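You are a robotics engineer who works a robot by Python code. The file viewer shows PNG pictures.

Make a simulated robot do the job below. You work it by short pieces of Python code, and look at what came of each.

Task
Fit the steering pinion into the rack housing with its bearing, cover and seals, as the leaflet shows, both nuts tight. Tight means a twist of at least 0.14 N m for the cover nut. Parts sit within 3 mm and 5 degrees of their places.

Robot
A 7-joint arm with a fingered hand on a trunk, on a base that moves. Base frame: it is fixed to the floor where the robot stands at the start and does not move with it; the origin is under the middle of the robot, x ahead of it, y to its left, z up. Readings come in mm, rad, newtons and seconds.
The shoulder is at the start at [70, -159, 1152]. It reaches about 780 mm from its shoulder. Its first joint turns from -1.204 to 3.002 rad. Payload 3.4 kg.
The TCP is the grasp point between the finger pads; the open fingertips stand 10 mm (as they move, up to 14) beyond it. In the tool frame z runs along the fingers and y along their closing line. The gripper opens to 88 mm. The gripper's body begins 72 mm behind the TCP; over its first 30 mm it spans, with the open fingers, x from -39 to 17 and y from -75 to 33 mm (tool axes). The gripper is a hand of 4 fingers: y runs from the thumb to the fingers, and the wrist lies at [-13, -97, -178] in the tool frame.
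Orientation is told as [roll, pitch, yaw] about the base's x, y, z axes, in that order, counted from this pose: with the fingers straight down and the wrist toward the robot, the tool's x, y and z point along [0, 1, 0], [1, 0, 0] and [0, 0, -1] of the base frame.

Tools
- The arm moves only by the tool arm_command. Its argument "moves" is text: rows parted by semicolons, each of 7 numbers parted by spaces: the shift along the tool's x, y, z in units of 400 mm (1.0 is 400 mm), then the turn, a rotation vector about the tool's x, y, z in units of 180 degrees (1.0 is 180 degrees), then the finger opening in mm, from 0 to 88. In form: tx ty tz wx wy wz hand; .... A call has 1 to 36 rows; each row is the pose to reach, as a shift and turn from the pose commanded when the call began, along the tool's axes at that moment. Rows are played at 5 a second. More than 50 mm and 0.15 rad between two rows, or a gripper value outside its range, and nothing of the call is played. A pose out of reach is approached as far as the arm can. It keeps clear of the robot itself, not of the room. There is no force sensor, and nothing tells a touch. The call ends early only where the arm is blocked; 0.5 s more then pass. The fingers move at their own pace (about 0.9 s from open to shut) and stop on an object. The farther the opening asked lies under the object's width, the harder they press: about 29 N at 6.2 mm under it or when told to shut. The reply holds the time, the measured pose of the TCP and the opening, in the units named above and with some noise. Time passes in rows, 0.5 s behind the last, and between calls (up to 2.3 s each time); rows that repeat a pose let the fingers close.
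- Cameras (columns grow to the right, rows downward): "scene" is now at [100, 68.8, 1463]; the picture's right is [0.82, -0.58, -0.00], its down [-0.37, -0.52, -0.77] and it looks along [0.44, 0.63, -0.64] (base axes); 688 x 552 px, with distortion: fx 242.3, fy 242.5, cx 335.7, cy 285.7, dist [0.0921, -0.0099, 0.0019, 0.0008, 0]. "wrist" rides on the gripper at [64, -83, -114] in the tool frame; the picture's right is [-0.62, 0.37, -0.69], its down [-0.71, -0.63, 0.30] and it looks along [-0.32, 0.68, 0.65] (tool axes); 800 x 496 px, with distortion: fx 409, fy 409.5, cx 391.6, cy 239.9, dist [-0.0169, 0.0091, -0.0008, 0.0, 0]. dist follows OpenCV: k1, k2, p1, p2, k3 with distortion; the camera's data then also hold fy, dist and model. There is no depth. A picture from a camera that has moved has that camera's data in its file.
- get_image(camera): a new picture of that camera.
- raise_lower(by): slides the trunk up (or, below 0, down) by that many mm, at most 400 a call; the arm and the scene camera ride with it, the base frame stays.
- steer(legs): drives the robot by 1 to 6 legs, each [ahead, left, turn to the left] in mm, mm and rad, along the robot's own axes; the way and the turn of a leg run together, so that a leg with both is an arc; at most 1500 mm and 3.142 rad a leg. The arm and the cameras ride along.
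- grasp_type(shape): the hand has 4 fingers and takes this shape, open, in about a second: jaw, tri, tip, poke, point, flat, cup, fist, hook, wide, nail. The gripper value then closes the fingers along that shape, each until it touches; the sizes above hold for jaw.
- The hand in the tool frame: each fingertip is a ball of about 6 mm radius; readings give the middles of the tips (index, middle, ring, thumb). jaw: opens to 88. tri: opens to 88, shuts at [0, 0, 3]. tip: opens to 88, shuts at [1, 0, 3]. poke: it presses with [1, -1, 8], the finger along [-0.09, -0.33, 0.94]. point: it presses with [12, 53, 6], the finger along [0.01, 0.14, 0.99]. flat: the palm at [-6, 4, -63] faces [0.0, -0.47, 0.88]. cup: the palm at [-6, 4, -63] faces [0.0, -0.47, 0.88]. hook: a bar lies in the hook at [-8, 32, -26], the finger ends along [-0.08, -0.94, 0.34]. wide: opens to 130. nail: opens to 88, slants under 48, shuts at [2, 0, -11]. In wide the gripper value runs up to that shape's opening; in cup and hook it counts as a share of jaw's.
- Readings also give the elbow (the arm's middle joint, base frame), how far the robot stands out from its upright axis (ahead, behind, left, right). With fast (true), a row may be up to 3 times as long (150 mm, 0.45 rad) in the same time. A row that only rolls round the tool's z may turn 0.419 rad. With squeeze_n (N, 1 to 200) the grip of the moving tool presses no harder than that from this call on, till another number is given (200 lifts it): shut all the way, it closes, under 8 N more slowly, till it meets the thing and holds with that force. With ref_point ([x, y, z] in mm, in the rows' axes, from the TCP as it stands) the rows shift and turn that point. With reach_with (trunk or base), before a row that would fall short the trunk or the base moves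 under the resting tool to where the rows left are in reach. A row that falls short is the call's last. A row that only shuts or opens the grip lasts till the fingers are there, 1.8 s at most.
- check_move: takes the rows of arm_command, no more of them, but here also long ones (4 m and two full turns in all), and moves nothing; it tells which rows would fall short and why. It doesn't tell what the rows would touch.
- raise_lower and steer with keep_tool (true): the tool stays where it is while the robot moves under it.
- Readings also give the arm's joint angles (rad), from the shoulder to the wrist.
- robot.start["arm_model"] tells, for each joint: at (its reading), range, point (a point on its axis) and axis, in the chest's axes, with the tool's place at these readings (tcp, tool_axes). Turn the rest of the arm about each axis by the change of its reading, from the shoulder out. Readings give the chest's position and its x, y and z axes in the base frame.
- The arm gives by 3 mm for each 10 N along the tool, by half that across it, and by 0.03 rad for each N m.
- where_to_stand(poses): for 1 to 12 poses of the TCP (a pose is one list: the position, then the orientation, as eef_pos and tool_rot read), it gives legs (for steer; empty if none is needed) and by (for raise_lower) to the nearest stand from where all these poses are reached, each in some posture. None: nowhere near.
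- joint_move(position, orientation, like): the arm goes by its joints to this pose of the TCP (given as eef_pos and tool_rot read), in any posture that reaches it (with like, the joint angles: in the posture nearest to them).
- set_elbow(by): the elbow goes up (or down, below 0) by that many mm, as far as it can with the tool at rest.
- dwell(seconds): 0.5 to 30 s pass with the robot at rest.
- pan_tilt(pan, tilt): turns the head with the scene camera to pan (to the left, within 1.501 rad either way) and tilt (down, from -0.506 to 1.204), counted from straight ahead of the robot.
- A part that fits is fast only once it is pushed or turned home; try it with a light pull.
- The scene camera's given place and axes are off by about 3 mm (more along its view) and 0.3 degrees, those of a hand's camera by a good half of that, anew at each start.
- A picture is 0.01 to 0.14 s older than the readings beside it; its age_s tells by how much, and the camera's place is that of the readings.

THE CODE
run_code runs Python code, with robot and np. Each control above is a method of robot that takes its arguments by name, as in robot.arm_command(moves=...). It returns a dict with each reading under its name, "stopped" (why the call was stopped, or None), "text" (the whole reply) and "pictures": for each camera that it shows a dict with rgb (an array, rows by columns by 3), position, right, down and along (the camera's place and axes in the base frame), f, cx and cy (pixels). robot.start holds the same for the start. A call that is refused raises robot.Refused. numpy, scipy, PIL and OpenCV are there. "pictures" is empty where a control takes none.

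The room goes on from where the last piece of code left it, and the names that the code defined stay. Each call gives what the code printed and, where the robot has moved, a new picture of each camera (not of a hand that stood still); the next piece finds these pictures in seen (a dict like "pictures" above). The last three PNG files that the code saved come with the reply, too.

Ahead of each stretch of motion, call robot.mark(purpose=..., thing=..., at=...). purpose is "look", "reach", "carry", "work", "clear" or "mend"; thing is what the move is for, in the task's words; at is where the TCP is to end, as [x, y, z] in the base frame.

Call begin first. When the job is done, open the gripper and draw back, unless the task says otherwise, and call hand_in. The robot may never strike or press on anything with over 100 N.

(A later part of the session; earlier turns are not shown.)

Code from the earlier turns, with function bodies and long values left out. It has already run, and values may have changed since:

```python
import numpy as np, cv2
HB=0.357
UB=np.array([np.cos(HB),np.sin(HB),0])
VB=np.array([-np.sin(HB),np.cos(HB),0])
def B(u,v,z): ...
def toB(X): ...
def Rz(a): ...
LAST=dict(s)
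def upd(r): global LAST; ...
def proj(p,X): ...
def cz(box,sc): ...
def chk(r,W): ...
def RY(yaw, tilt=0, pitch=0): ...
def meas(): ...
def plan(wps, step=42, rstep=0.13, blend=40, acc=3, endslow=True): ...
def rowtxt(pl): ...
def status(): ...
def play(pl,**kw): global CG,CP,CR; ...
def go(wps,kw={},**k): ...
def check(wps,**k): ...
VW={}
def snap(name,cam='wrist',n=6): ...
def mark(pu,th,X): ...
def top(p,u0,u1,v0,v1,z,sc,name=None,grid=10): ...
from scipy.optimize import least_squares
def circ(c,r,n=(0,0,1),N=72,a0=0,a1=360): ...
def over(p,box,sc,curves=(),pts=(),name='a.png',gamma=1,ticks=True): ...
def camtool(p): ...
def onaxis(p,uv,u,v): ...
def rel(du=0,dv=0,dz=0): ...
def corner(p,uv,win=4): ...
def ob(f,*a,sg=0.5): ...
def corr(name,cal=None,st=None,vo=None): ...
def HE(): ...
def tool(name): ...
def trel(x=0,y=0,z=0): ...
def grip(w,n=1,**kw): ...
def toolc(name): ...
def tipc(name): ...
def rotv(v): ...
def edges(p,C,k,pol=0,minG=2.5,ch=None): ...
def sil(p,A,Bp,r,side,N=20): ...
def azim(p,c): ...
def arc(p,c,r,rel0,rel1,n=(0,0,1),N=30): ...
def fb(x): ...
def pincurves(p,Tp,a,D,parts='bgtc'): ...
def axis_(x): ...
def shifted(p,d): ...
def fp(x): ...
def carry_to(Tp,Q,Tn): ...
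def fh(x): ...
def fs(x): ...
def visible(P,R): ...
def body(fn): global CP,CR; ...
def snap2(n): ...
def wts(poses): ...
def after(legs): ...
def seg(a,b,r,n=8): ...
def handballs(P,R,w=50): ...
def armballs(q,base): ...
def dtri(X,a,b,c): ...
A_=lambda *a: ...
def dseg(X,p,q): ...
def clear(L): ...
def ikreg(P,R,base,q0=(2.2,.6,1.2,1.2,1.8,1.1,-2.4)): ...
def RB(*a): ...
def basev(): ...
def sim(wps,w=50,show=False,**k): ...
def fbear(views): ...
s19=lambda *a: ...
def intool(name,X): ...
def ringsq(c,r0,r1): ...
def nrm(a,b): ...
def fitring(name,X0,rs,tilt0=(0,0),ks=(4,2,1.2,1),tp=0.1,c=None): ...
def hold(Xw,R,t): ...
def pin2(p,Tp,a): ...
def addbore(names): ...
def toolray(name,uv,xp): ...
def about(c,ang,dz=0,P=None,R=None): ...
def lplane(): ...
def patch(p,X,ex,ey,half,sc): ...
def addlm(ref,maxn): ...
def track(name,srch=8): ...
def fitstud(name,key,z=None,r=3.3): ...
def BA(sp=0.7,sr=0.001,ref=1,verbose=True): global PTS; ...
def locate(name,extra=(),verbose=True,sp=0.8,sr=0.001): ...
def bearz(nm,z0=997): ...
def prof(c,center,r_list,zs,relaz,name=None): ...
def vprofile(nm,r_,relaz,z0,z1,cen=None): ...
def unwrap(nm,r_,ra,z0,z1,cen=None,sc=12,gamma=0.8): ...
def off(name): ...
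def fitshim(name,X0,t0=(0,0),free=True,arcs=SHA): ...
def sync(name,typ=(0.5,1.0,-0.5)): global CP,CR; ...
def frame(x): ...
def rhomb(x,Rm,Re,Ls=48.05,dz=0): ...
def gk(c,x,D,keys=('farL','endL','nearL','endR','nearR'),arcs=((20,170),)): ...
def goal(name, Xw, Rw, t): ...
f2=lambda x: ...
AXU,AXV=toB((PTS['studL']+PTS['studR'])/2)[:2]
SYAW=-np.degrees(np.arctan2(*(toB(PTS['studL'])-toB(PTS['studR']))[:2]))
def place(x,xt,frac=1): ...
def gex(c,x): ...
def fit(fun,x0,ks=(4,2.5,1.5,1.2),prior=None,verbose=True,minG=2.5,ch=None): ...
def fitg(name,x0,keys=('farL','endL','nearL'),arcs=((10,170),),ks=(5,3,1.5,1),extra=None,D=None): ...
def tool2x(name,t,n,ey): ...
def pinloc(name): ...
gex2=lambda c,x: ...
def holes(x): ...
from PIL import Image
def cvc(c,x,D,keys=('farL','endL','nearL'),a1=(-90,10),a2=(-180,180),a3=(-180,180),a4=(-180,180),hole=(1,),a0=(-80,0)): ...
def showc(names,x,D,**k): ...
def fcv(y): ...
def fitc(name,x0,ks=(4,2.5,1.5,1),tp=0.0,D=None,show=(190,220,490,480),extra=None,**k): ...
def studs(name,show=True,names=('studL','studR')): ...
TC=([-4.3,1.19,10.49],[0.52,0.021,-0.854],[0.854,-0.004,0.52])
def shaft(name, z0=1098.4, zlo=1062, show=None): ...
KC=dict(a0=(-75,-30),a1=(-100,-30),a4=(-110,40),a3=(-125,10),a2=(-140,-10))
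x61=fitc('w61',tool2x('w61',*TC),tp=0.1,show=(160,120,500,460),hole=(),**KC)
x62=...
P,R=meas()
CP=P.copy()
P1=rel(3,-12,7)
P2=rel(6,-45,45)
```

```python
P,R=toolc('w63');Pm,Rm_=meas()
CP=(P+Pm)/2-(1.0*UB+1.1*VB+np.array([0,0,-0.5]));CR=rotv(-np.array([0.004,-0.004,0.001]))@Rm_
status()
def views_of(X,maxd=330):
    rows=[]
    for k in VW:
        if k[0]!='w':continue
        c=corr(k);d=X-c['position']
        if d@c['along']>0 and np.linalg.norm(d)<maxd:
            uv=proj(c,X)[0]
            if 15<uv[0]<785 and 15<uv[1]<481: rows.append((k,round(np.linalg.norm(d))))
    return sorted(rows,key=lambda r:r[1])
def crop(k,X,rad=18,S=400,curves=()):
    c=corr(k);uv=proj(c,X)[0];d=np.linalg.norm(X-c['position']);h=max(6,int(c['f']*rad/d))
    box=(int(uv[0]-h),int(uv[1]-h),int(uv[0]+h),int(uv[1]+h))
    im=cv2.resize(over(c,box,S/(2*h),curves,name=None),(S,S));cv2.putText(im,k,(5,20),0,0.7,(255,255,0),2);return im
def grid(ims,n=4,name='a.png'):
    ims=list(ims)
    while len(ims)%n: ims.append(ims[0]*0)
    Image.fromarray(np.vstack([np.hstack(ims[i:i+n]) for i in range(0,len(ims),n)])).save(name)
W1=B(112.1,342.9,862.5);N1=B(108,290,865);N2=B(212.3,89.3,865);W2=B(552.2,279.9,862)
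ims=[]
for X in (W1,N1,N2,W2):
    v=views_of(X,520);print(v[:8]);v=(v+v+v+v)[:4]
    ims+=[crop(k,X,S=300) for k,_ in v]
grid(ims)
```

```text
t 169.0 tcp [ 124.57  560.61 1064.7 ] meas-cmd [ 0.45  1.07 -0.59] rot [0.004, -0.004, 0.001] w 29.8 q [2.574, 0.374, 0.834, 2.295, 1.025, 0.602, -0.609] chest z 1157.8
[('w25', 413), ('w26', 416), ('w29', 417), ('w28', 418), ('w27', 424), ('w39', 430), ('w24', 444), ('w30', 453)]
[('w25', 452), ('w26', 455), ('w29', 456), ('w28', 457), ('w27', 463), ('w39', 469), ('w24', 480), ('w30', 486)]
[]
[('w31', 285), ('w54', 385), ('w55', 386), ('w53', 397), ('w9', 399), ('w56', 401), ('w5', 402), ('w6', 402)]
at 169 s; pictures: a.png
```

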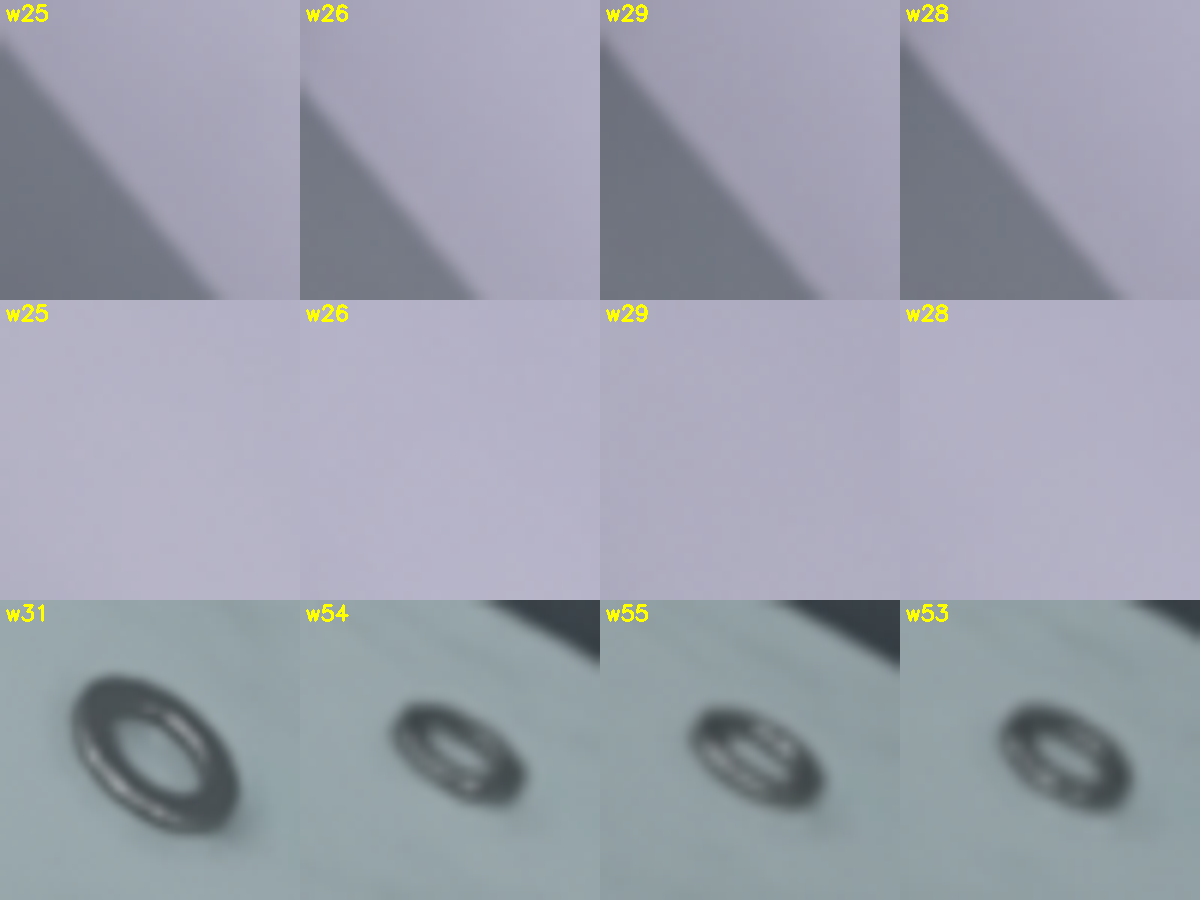

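```python
ims=[crop(k,X,S=300,rad=22,curves=[circ(X,8)]) for X in (W1,N1,N2) for k in ('s57','s58','s4','s8')]
grid(ims)
Rw=RY(0,0)
Pw=B(111.0,342.0,856.5)
wp=[(B(160,470,1030),RY(0,18),40),(B(125,360,935),Rw,30),(Pw+[0,0,28],Rw,28)]
check(wp+[(Pw,)],step=40,blend=50);sim(wp,step=40,blend=50)
```

```text
11 rows: every row is in reach
fingertips at the last pose, as now bent (base frame): [[520.0, 431.0, 853.0], [498.0, 415.0, 896.0], [502.0, 402.0, 902.0], [479.0, 416.0, 854.0]]
min clear arm(leaf,obj) hand(leaf,obj) armz [256 152 110  42 149] ikerr 0 q [ 2.34  0.55  0.28  2.45  0.51  0.85 -0.82]
at 169 s; pictures: scene, wrist, a.png
```

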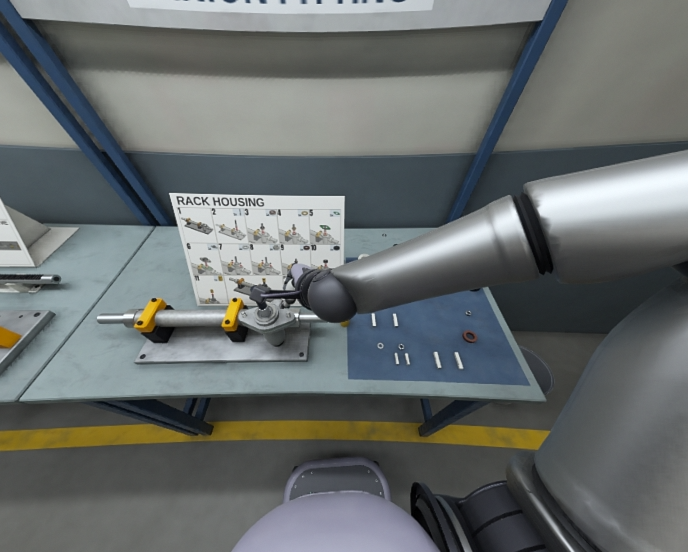

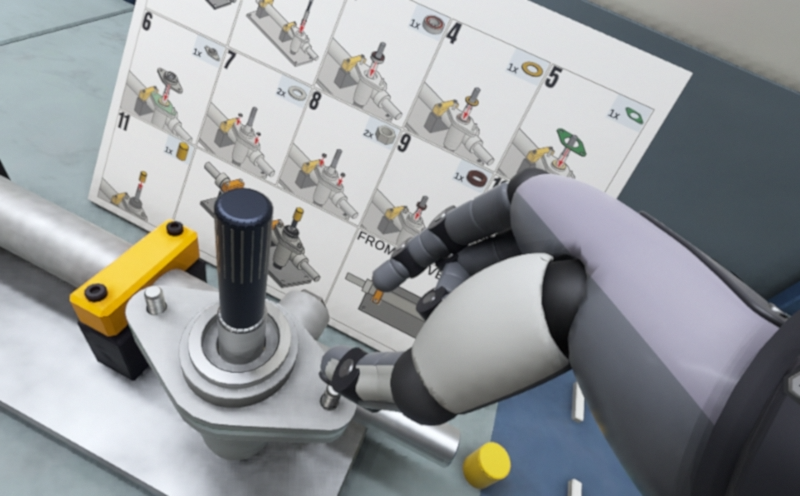

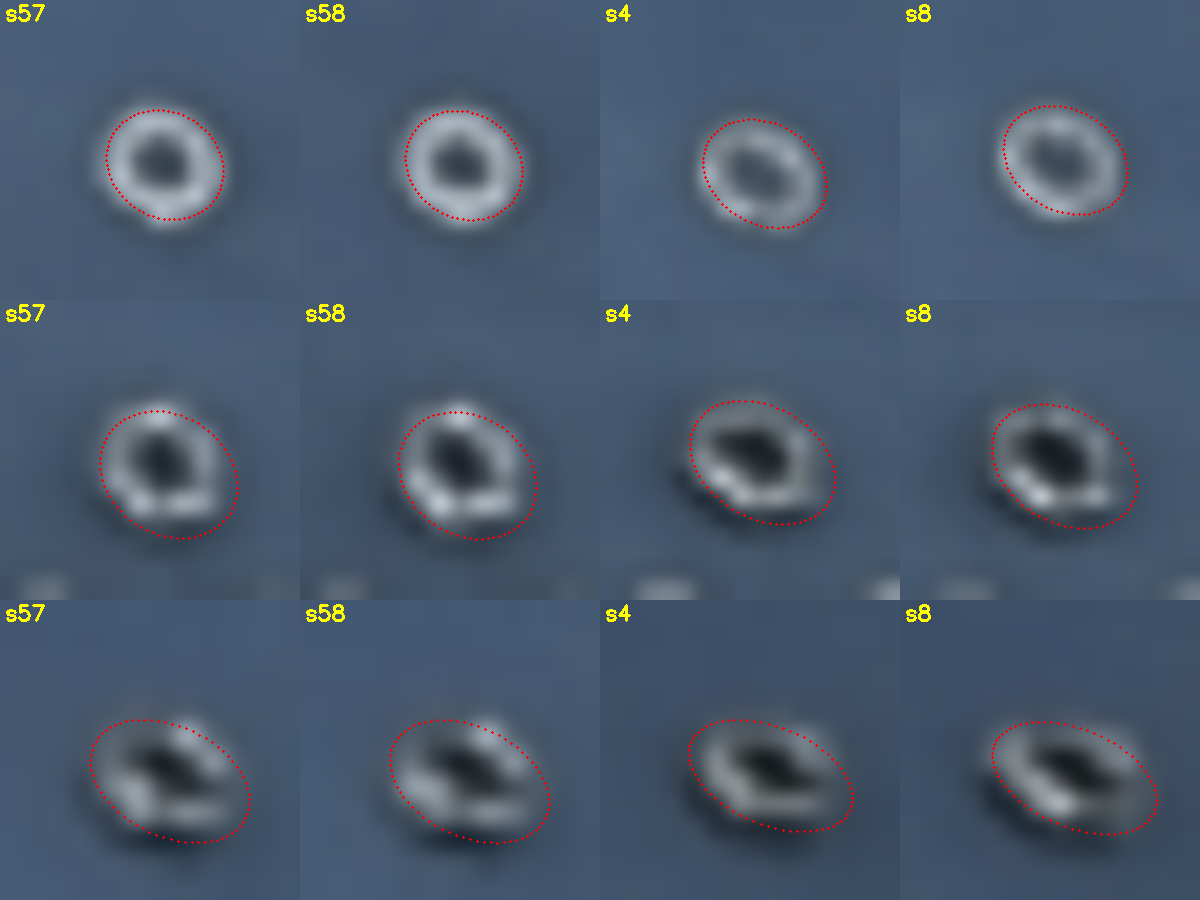

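```python
ims=[]
for k in VW:
    if k[0]=='w' and VW[k]['rd'].get('shape')=='nail': print(k,VW[k]['rd']['gripper_width'],VW[k]['rd']['fingertips'])
for k in ['w32','w33','w34','w35']:
    P,R=toolc(k)
    ims.append(over(corr(k),(220,200,520,480),2.6,[circ(P+R@np.array([0.9,-0.7,z]),8,R[:,2]) for z in (-6,10,25,40)],name=None))
grid(ims,2)
```

```text
w31 85.5 [[0.4, 46.9, 1.9], [-7.0, -3.0, -40.0], [-20.8, -6.0, -47.1], [-0.2, -49.6, 1.0]]
w32 44.3 [[1.0, 26.0, -9.8], [-7.0, -3.0, -40.0], [-20.8, -6.0, -47.1], [0.7, -27.4, -10.7]]
w33 48.2 [[0.5, 30.6, -11.0], [-7.0, -3.0, -40.0], [-20.9, -6.3, -45.9], [-0.6, -30.9, -11.4]]
w34 48.2 [[0.5, 30.6, -11.0], [-7.0, -3.0, -40.0], [-20.9, -6.3, -45.9], [-0.6, -30.9, -11.4]]
w35 34.3 [[0.5, 23.1, -11.0], [-7.4, -2.8, -44.0], [-21.4, -6.1, -50.2], [1.1, -25.2, -11.2]]
w36 34.1 [[1.2, 23.0, -10.5], [-6.9, -1.8, -47.8], [-21.5, -5.0, -53.9], [1.1, -25.2, -11.2]]
w37 33.9 [[1.2, 23.0, -10.5], [-6.9, -1.8, -47.8], [-21.5, -5.0, -53.9], [1.1, -25.2, -11.2]]
w38 33.9 [[1.2, 23.0, -10.5], [-6.9, -1.8, -47.8], [-21.5, -5.0, -53.9], [1.1, -25.2, -11.2]]
w39 33.9 [[1.2, 23.0, -10.5], [-6.9, -1.8, -47.8], [-21.5, -5.0, -53.9], [1.1, -25.2, -11.2]]
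w40 47.2 [[0.3, 29.5, -10.2], [-6.7, -3.4, -40.0], [-21.6, -6.2, -46.8], [-0.3, -31.4, -10.8]]
at 169 s; pictures: a.png
```

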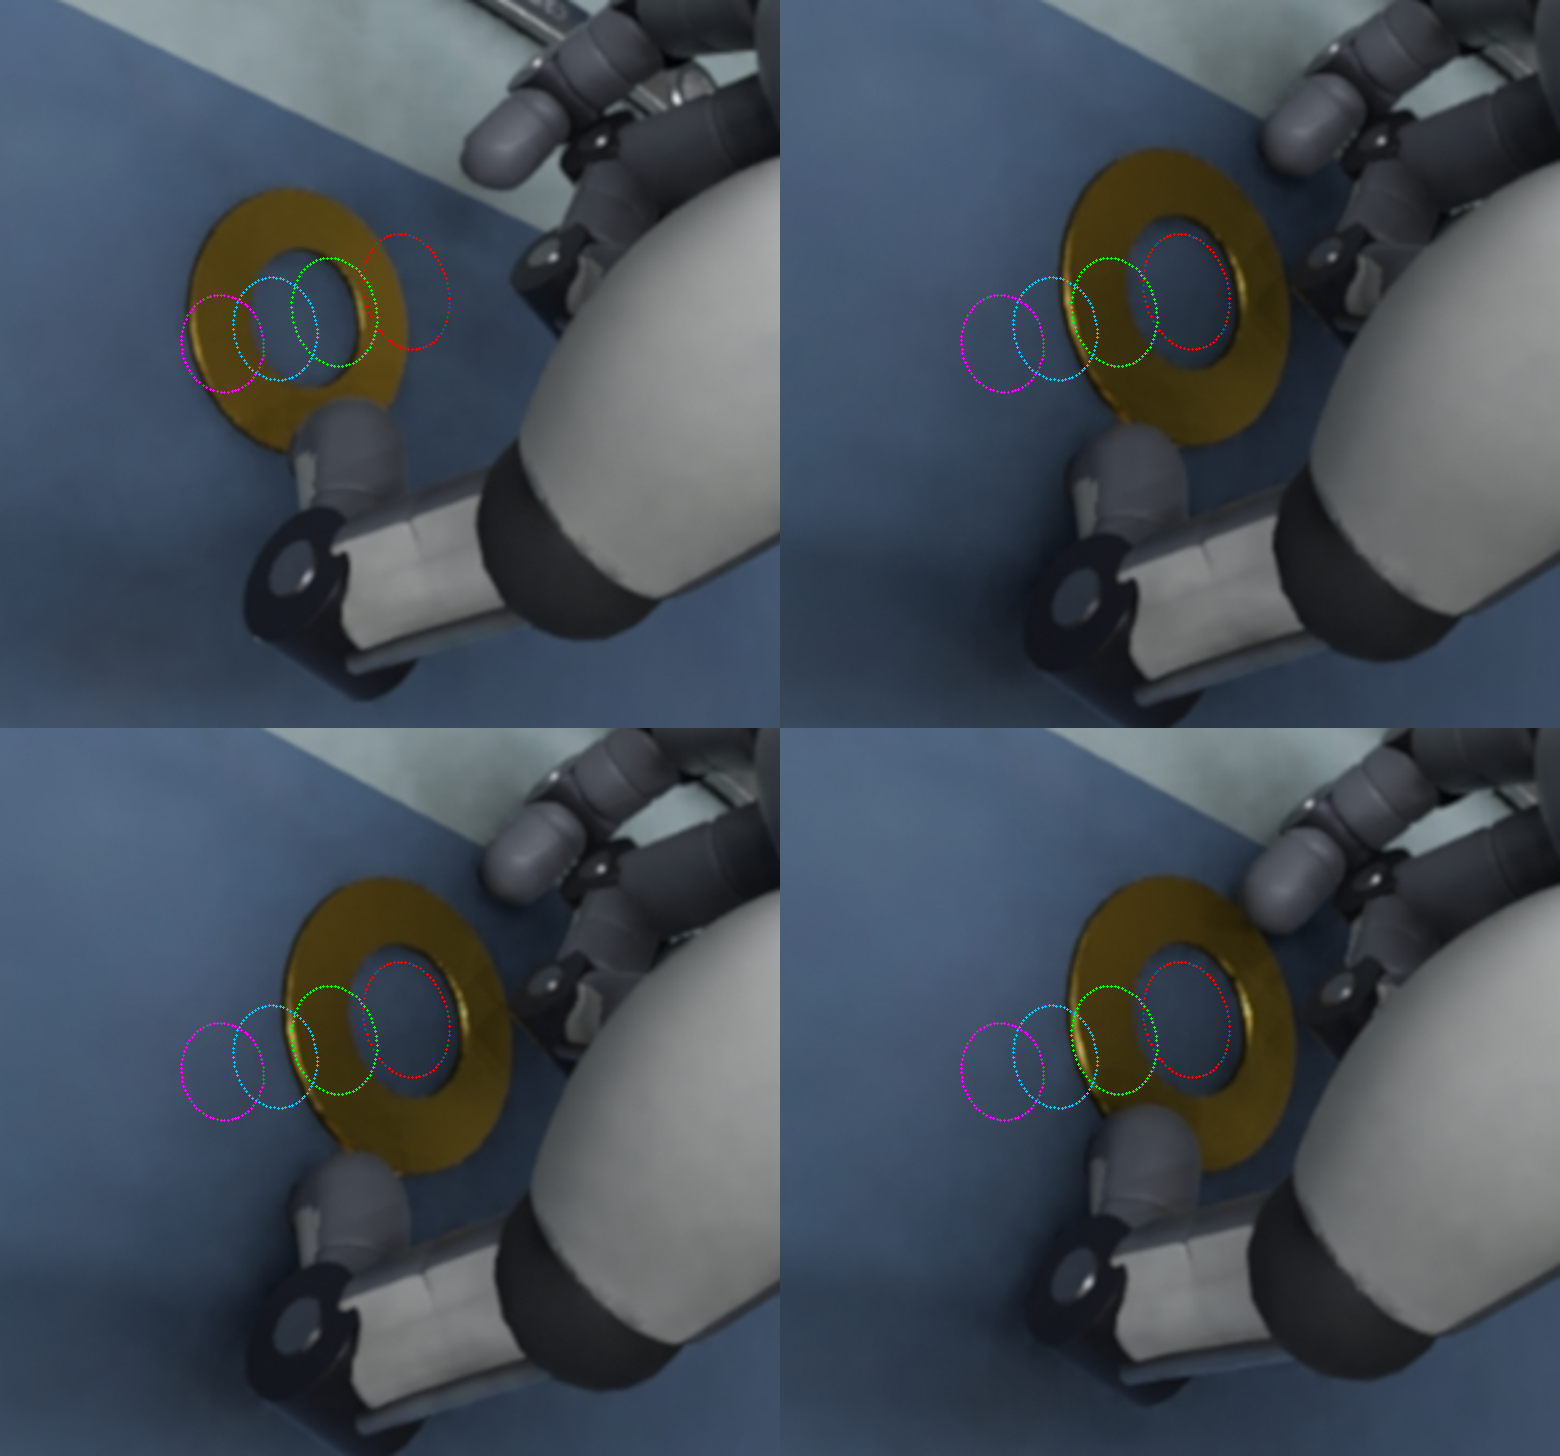

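```python
mark('reach','washer',Pw)
upd(robot.grasp_type(shape='nail'));CG=88
wp=[(B(160,470,1030),RY(0,18),27),(B(125,360,935),Rw,27),(Pw+[0,0,26],Rw,27)]
pl=plan(wp,step=40,blend=50);pl=[(p,R,27) for p,R,g in pl]
play(pl)
print(LAST['fingertips'])
snap2('64');print('off',toB(toolc('w64')[0])-toB(CP))
over(corr('w64'),(240,230,460,420),6,[circ(W1,8),circ(W1,4.2)]+tipc('w64'));
```

```text
t 172.4 tcp [115.88 343.03 882.4 ] meas-cmd [ 4.88  1.03 -0.1 ] rot [0.0089, -0.0095, 0.003] w 27.1 q [2.328, 0.557, 0.281, 2.438, 0.483, 0.855, -0.82] chest z 1157.9
[[1.0, 19.0, -11.0], [-6.5, -3.3, -39.6], [-20.5, -6.6, -45.3], [0.8, -20.1, -12.3]]
off [ 3.45 -0.57 -1.5 ]
at 172 s; pictures: scene, wrist, a.png
```

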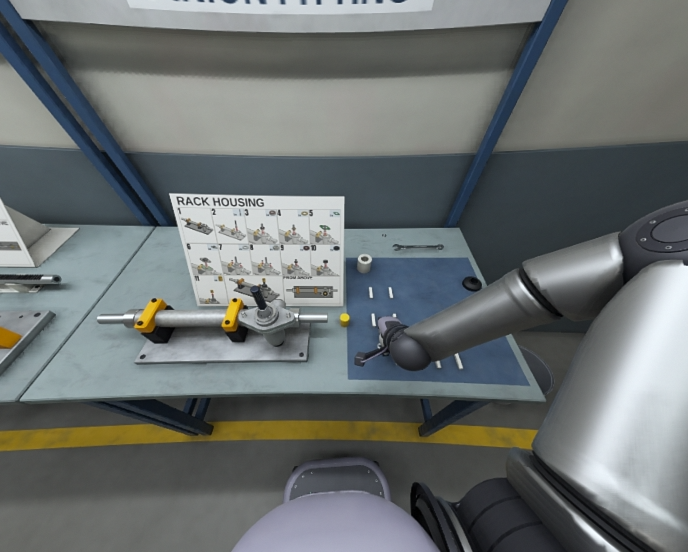

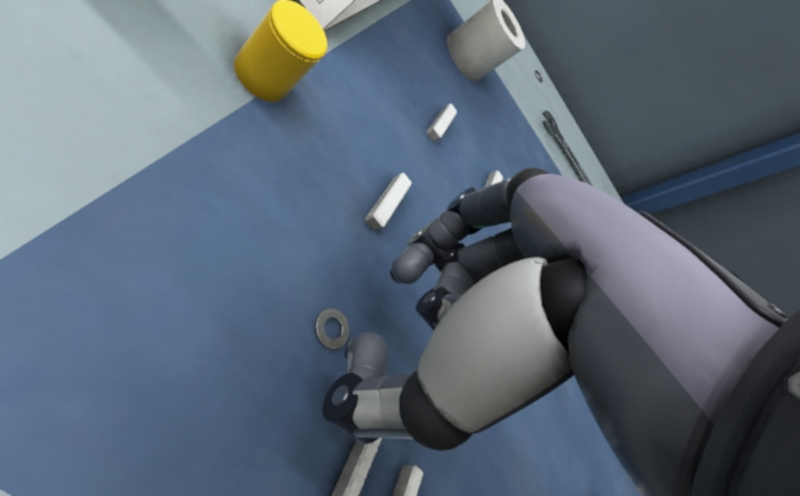

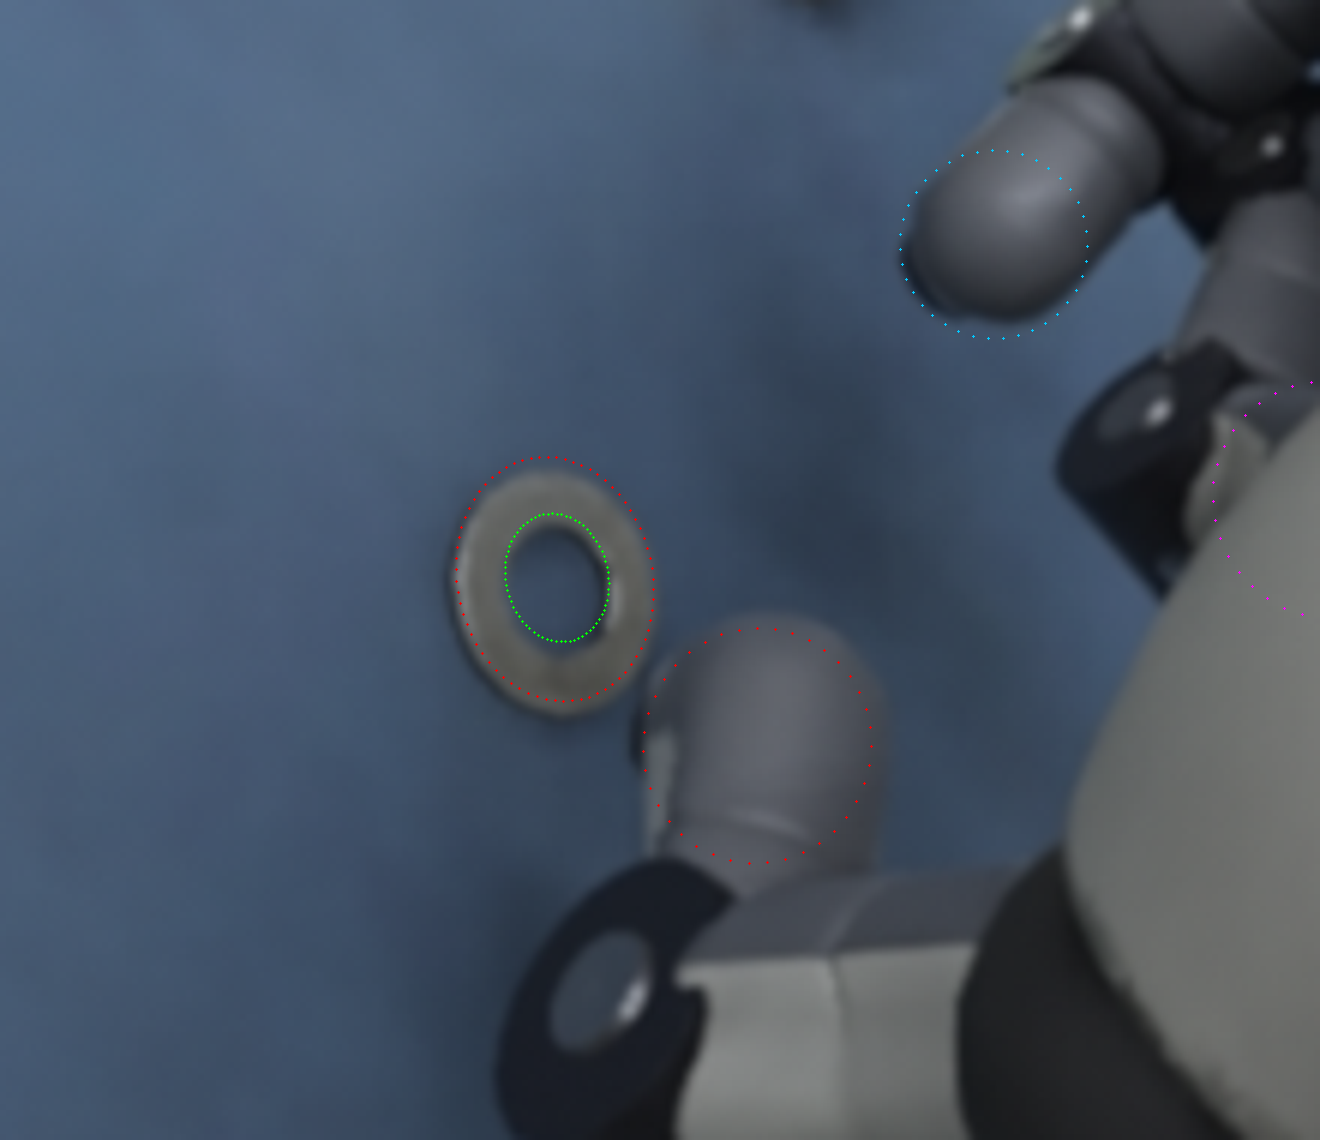

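```python
CR=rotv(np.array([0.0035,-0.004,0]))@CR;CP=CP+2.5*UB-0.5*VB
def fitw(name,x0,tp=3,rs=None,zp=None,show=(290,260,440,400),fr=False,ks=(4,2,1.2,1)):
    c=corr(name);rs=[(8,80,280),(8,-80,80),(4.2,-80,80),(4.2,100,260)] if rs is None else rs
    def f(y):
        return [(c,arc(c,B(*y[:3]),r_+(y[5] if r_>6 else y[6]),a0,a1,nrm(y[3],y[4]),N=40),0) for r_,a0,a1 in rs]
    t0=np.array(x0[3:5],float)
    y=fit(f,[*x0[:5],0,0],ks=ks,prior=lambda y:np.r_[(y[3:5]-t0)*tp,y[5:7]*(0.5 if fr else 30),[] if zp is None else (y[2]-x0[2])*zp])
    P,R=toolc(name);print('in tool',R.T@(B(*y[:3])-P),'n',(R.T@nrm(y[3],y[4])).round(3).tolist())
    if show: over(c,show,min(1300/(show[2]-show[0]),1100/(show[3]-show[1])),[q[1] for q in f(y)]+tipc(name))
    return y
y=fitw('w64',[111.4,342.5,861.8,0,0],zp=3,fr=True,show=None)
y=fitw('w64',[111.4,342.5,861.8,0,0],show=(300,295,370,360))
print(toB(toolc('w64')[0]))
```

```text
fit [111.87, 342.07, 861.8, -0.0, 0.03, -0.0, 0.12] n [(40, 40), (40, 40), (40, 40), (40, 40)] med 0.13 sd [0.09, 0.07, 0.13, 0.13, 0.15, 0.03, 0.03]
in tool [ 0.56 -2.79 19.17] n [0.005, 0.011, -1.0]
fit [111.82, 342.11, 861.88, -0.0, 0.03, -0.0, 0.11] n [(40, 40), (40, 40), (40, 40), (40, 40)] med 0.13 sd [0.29, 0.22, 0.47, 0.13, 0.14, 0.01, 0.03]
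in tool [ 0.6  -2.83 19.09] n [0.005, 0.011, -1.0]
[114.45 341.43 881.  ]
at 172 s; pictures: a.png
```

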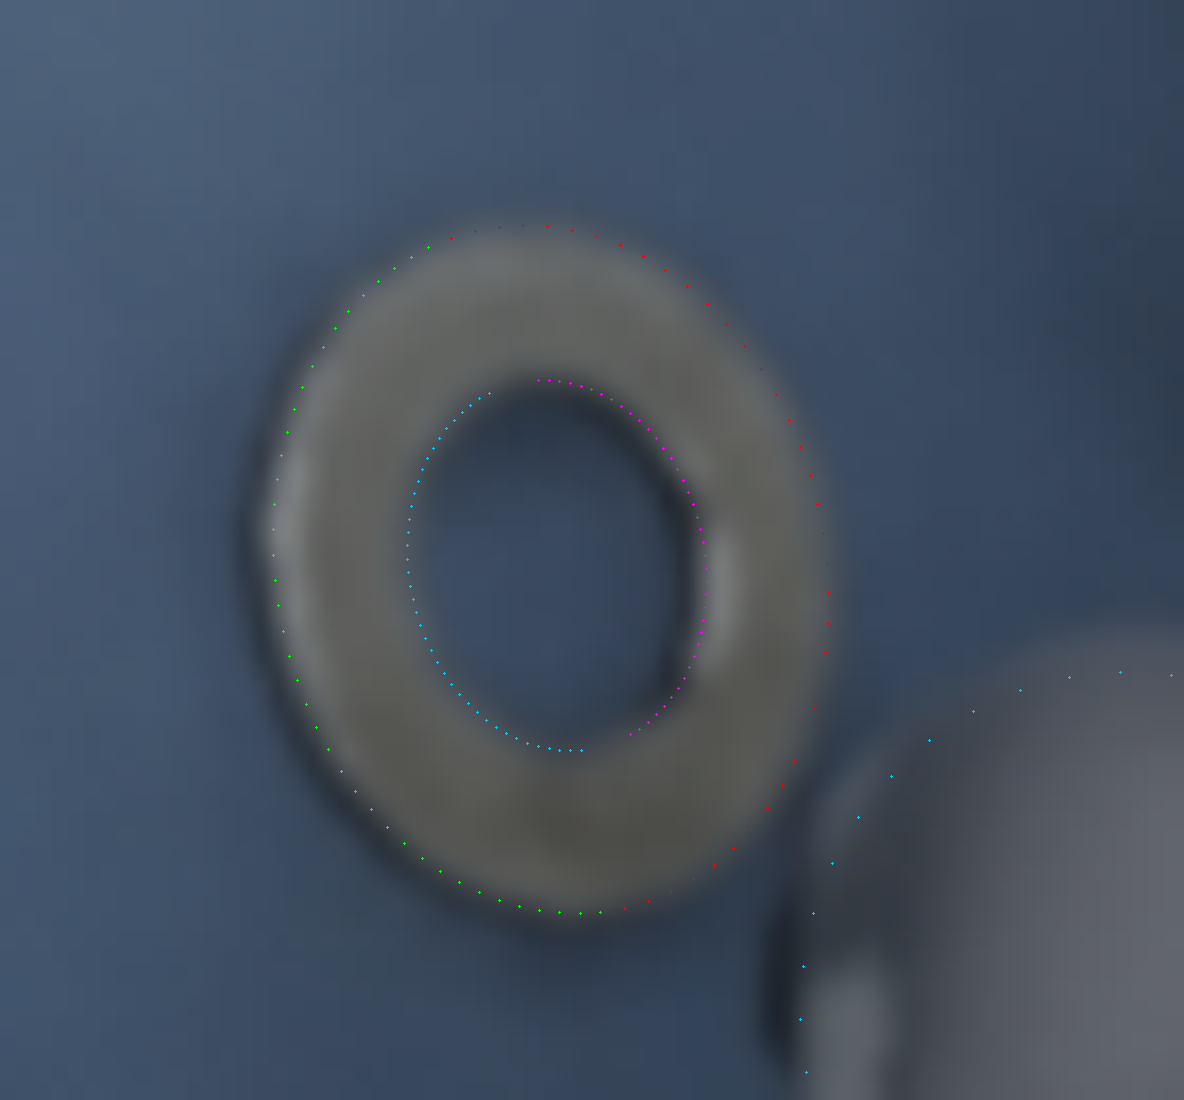

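```python
d=np.array([0.58,-2.8,19.15])-[0.9,-0.55,-6.9]
P1=trel(*d);print(toB(P1))
mark('reach','washer',P1)
go([(P1+[0,0,8],),(P1,)],step=[12,5],blend=3)
print(LAST['fingertips'])
snap2('65');print('off',toB(toolc('w65')[0])-toB(CP))
y=fitw('w65',[111.4,342.5,862.5,0,0],show=(320,230,450,380))
```

```text
[111.38 341.23 856.44]
t 174.0 tcp [113.66 341.94 856.3 ] meas-cmd [ 2.28  0.71 -0.14] rot [0.0047, -0.0036, 0.003] w 27.3 q [2.208, 0.557, 0.295, 2.402, 0.398, 0.906, -0.773] chest z 1157.9
[[1.7, 19.4, -10.5], [-6.5, -3.3, -39.6], [-20.5, -6.6, -45.3], [0.8, -20.1, -12.3]]
off [ 1.18  0.34 -1.16]
fit [111.58, 342.63, 863.12, -0.02, 0.03, -0.0, 0.05] n [(40, 40), (40, 40), (34, 40), (40, 40)] med 0.22 sd [0.32, 0.23, 0.4, 0.14, 0.14, 0.01, 0.03]
in tool [ 1.11 -0.89 -7.85] n [0.006, 0.01, -1.0]
at 174 s; pictures: scene, wrist, a.png
```

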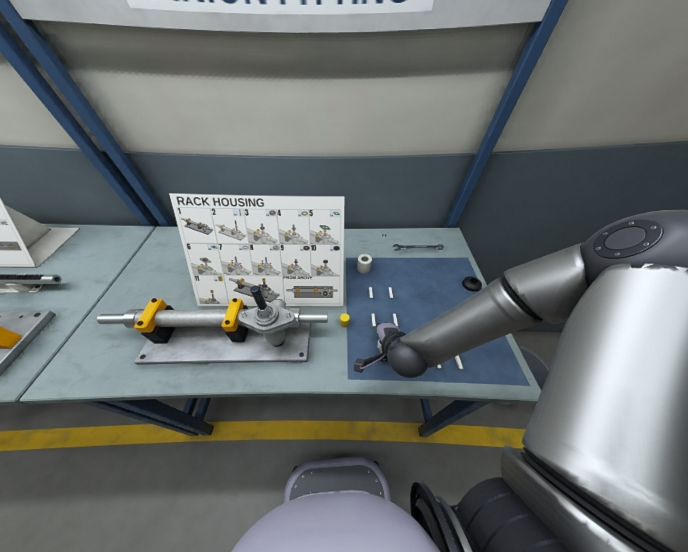

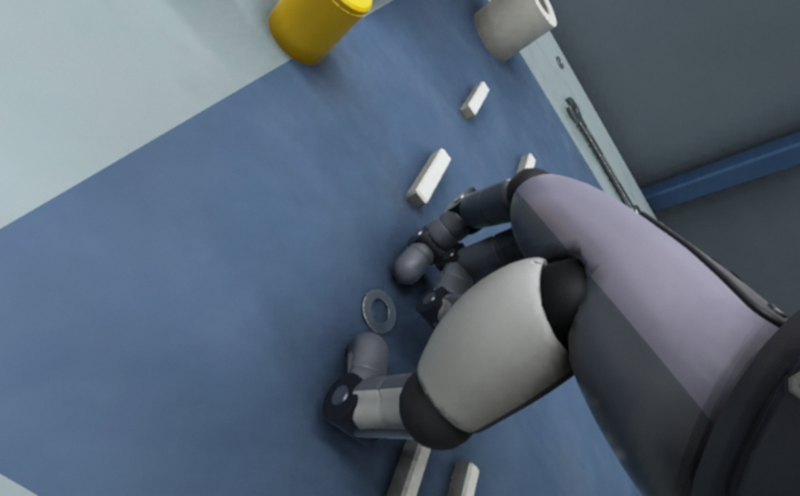

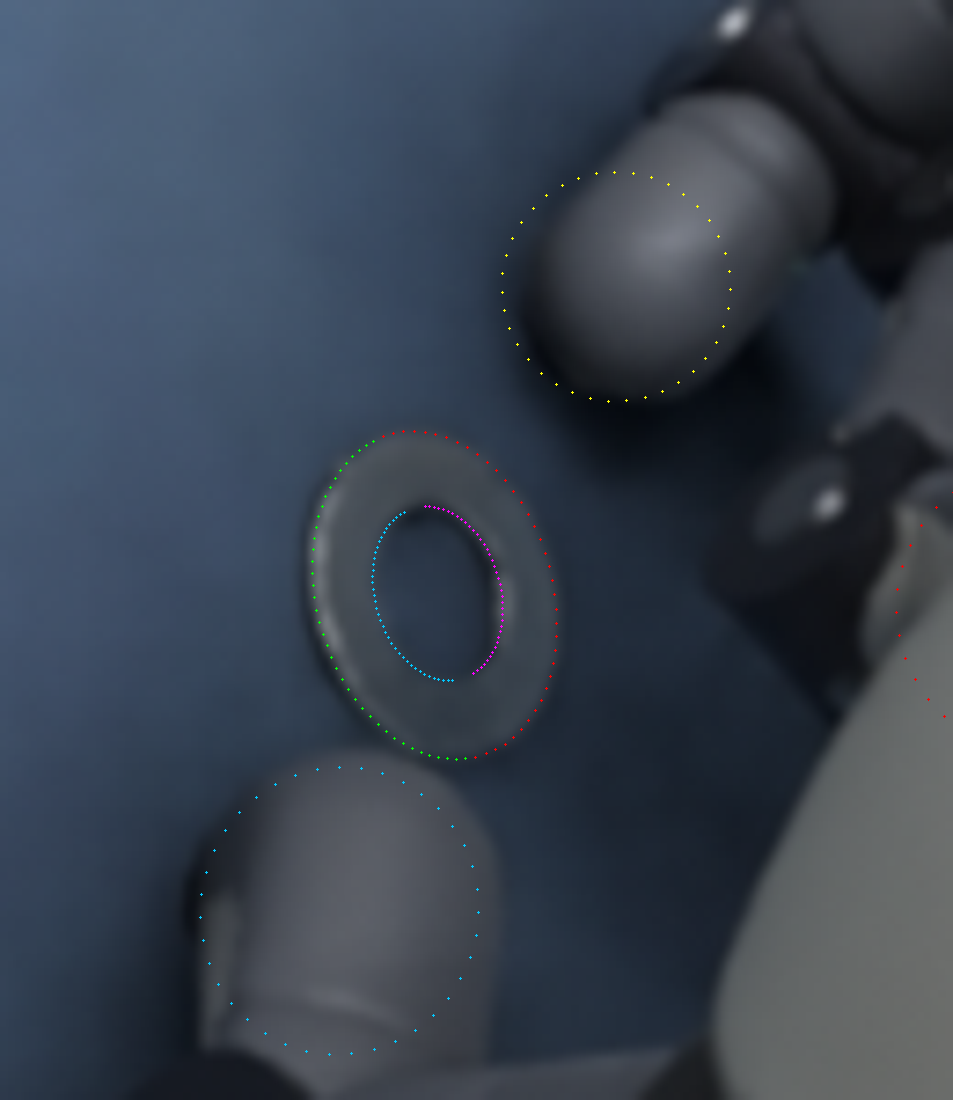

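```python
P1=rel(0,0,-0.5)
play([(P1,CR.copy(),27),(P1,CR.copy(),0)],squeeze_n=5)
print(LAST['fingertips'])
snap2('66')
mark('carry','washer',B(119,656.85,998))
play([(rel(0,0,z),CR.copy(),0) for z in (6,14,22)])
print(LAST['fingertips'])
snap2('67')
grid([over(corr(k),(320,230,450,380),6,tipc(k),name=None,gamma=0.7) for k in ('w66','w67')],2)
```

```text
t 176.0 tcp [113.77 342.22 856.5 ] meas-cmd [2.39 0.99 0.56] rot [0.0054, -0.0055, 0.003] w 8.4 q [2.208, 0.555, 0.295, 2.402, 0.398, 0.906, -0.773] chest z 1157.9
[[2.7, 8.4, -10.9], [-7.1, -3.0, -44.4], [-21.6, -5.2, -50.6], [1.4, -14.2, -10.9]]
t 177.1 tcp [113.68 342.57 876.8 ] meas-cmd [ 2.3   1.34 -1.14] rot [0.0047, -0.0036, 0.003] w 7.5 q [2.307, 0.55, 0.281, 2.44, 0.463, 0.867, -0.801] chest z 1157.9
[[2.7, 8.4, -10.9], [-7.2, -1.8, -47.5], [-21.2, -3.7, -53.1], [1.4, -14.2, -10.9]]
at 177 s; pictures: scene, wrist, a.png
```

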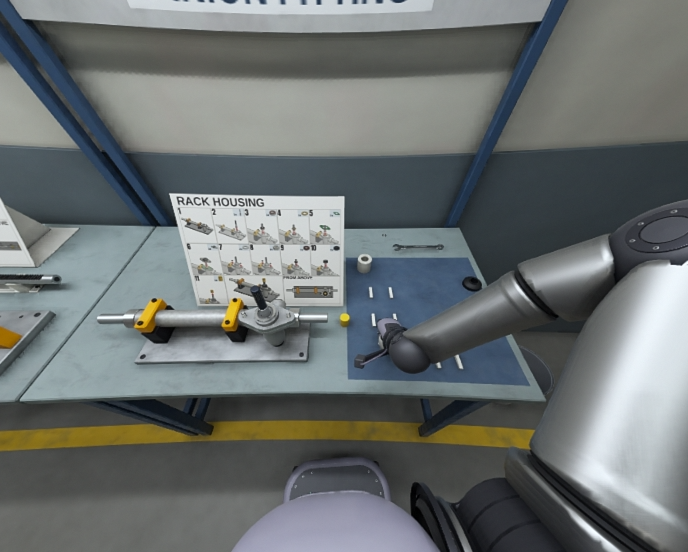

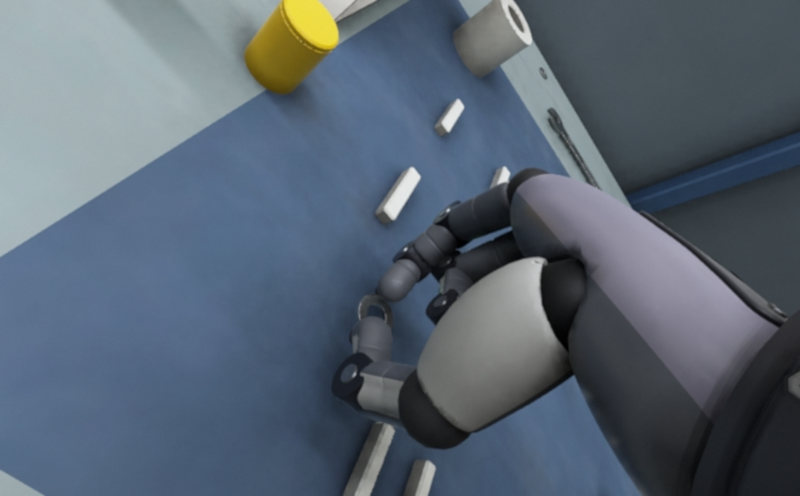

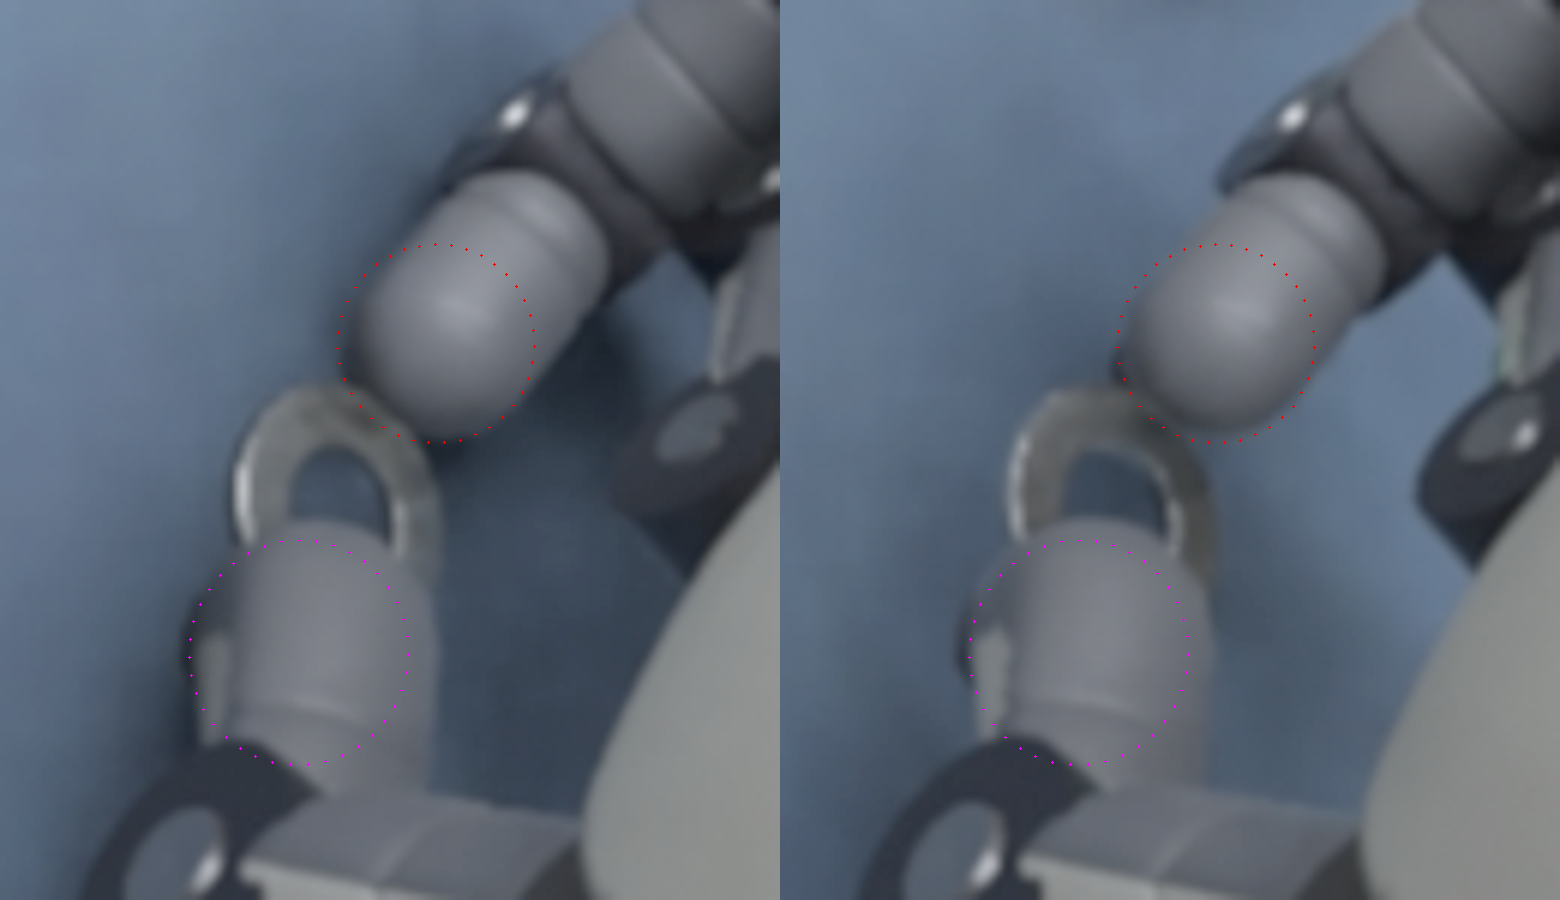

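```python
RSW=[(8,-135,-40),(8,-225,-190),(4.3,-205,-70)]
P,R=toolc('w67');x0=np.r_[toB(P+R@[2,-3,-6]),0,0]
y=fitw('w67',x0,tp=0.03,rs=RSW,show=(340,270,420,350),ks=(3,2,1.2,1))
```

```text
fit [99.42, 350.34, 894.4, -1.63, -26.33, 0.0, -0.0] n [(26, 40), (17, 40), (19, 40)] med 0.15 sd [1.71, 1.15, 2.17, 3.06, 1.53, 0.01, 0.01]
in tool [  7.77 -12.59 -17.32] n [-0.249, -0.006, -0.968]
at 177 s; pictures: a.png
```

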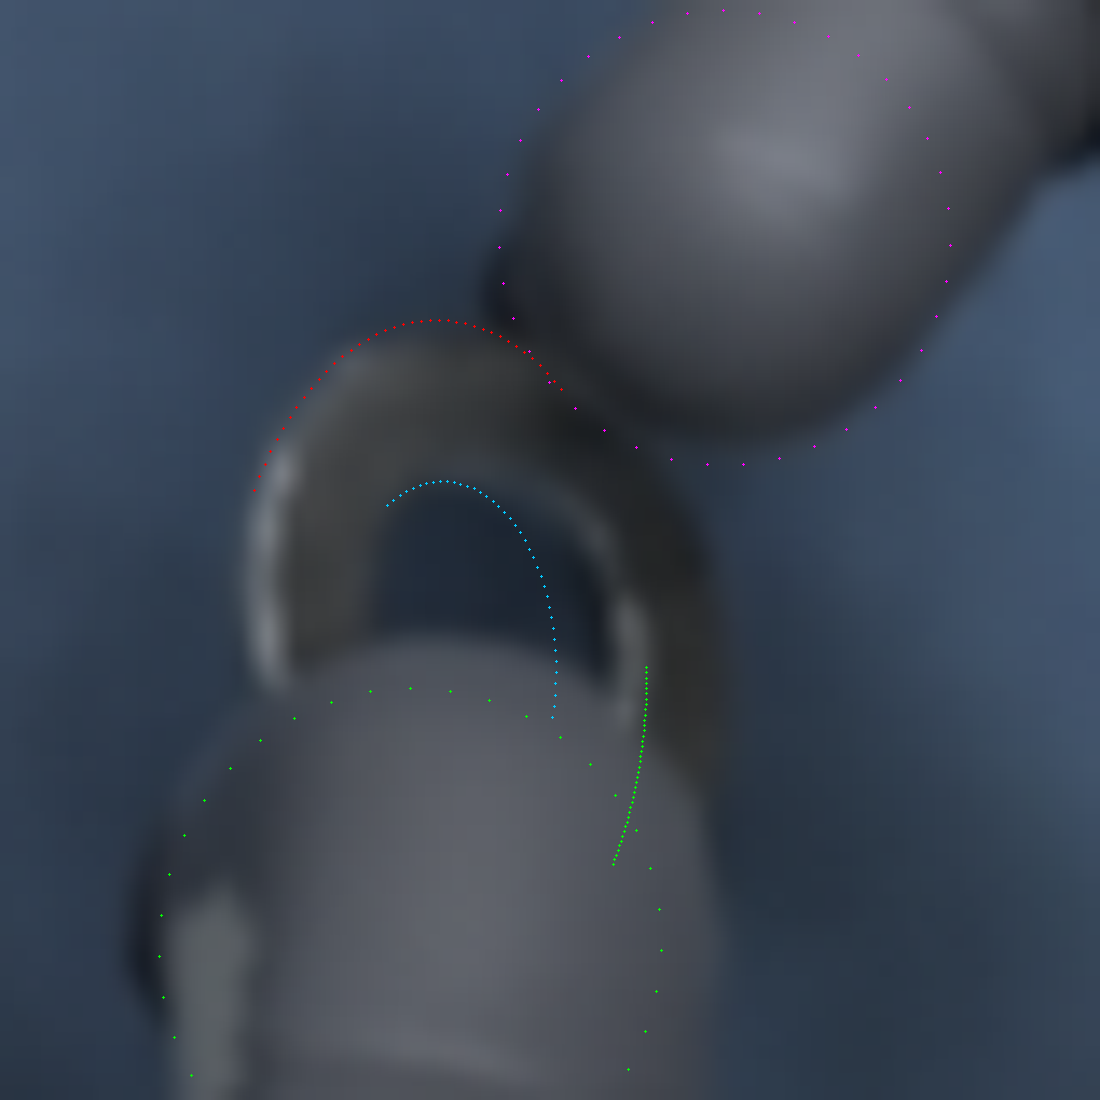

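```python
def fitpts(name,groups,t0,n0=(0,0),zs=2.0,ts=0.02,show=None,gamma=0.6):
    # groups: [(radius,dz,[uv..])]; ring pose in tool frame: t, tilt (nx,ny in %)
    c=corr(name);P,R=toolc(name)
    def pose_(y):
        n=np.array([y[3]/100,y[4]/100,-1]);n/=np.linalg.norm(n);return P+R@y[:3],R@n
    def res(y):
        O,n=pose_(y);r=[]
        for r_,dz,uvs in groups:
            q=proj(c,circ(O+n*dz,r_,n,720))
            for uv in uvs: r.append(np.linalg.norm(q-uv,axis=1).min())
        return np.r_[r,(y[2]-t0[2])*zs,(y[3:5]-n0)*ts]
    o=least_squares(res,np.r_[t0,n0],diff_step=None,x_scale=[1,1,1,10,10],jac='3-point');y=o.x;O,n=pose_(y)
    print('tool',y.round(2),'rms',np.sqrt((o.fun[:-3]**2).mean()).round(2),'world',toB(O),'n',(Rz(-HB)@n).round(3))
    if show: over(c,show,min(1300/(show[2]-show[0]),1100/(show[3]-show[1])),[circ(O+n*dz,r_,n,90) for r_,dz,_ in groups],gamma=gamma)
    return y
z_=cz((340,270),13.75)
y=fitpts('w67',[(8,0,[z_(*p) for p in [(262,600),(275,480),(315,395),(375,350),(450,340),(700,550),(730,700),(735,760)]]),(4.3,0,[z_(*p) for p in [(375,620),(378,540),(410,485),(470,470),(560,495),(610,560),(638,650)]])],[2,-3,-6.3],show=(340,270,420,350))
```

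```text
tool [ 0.37 -2.17 -6.27  9.48  8.05] rms 0.37 world [110.   343.07 883.42] n [0.07 0.09 0.99]
at 177 s; pictures: a.png
```

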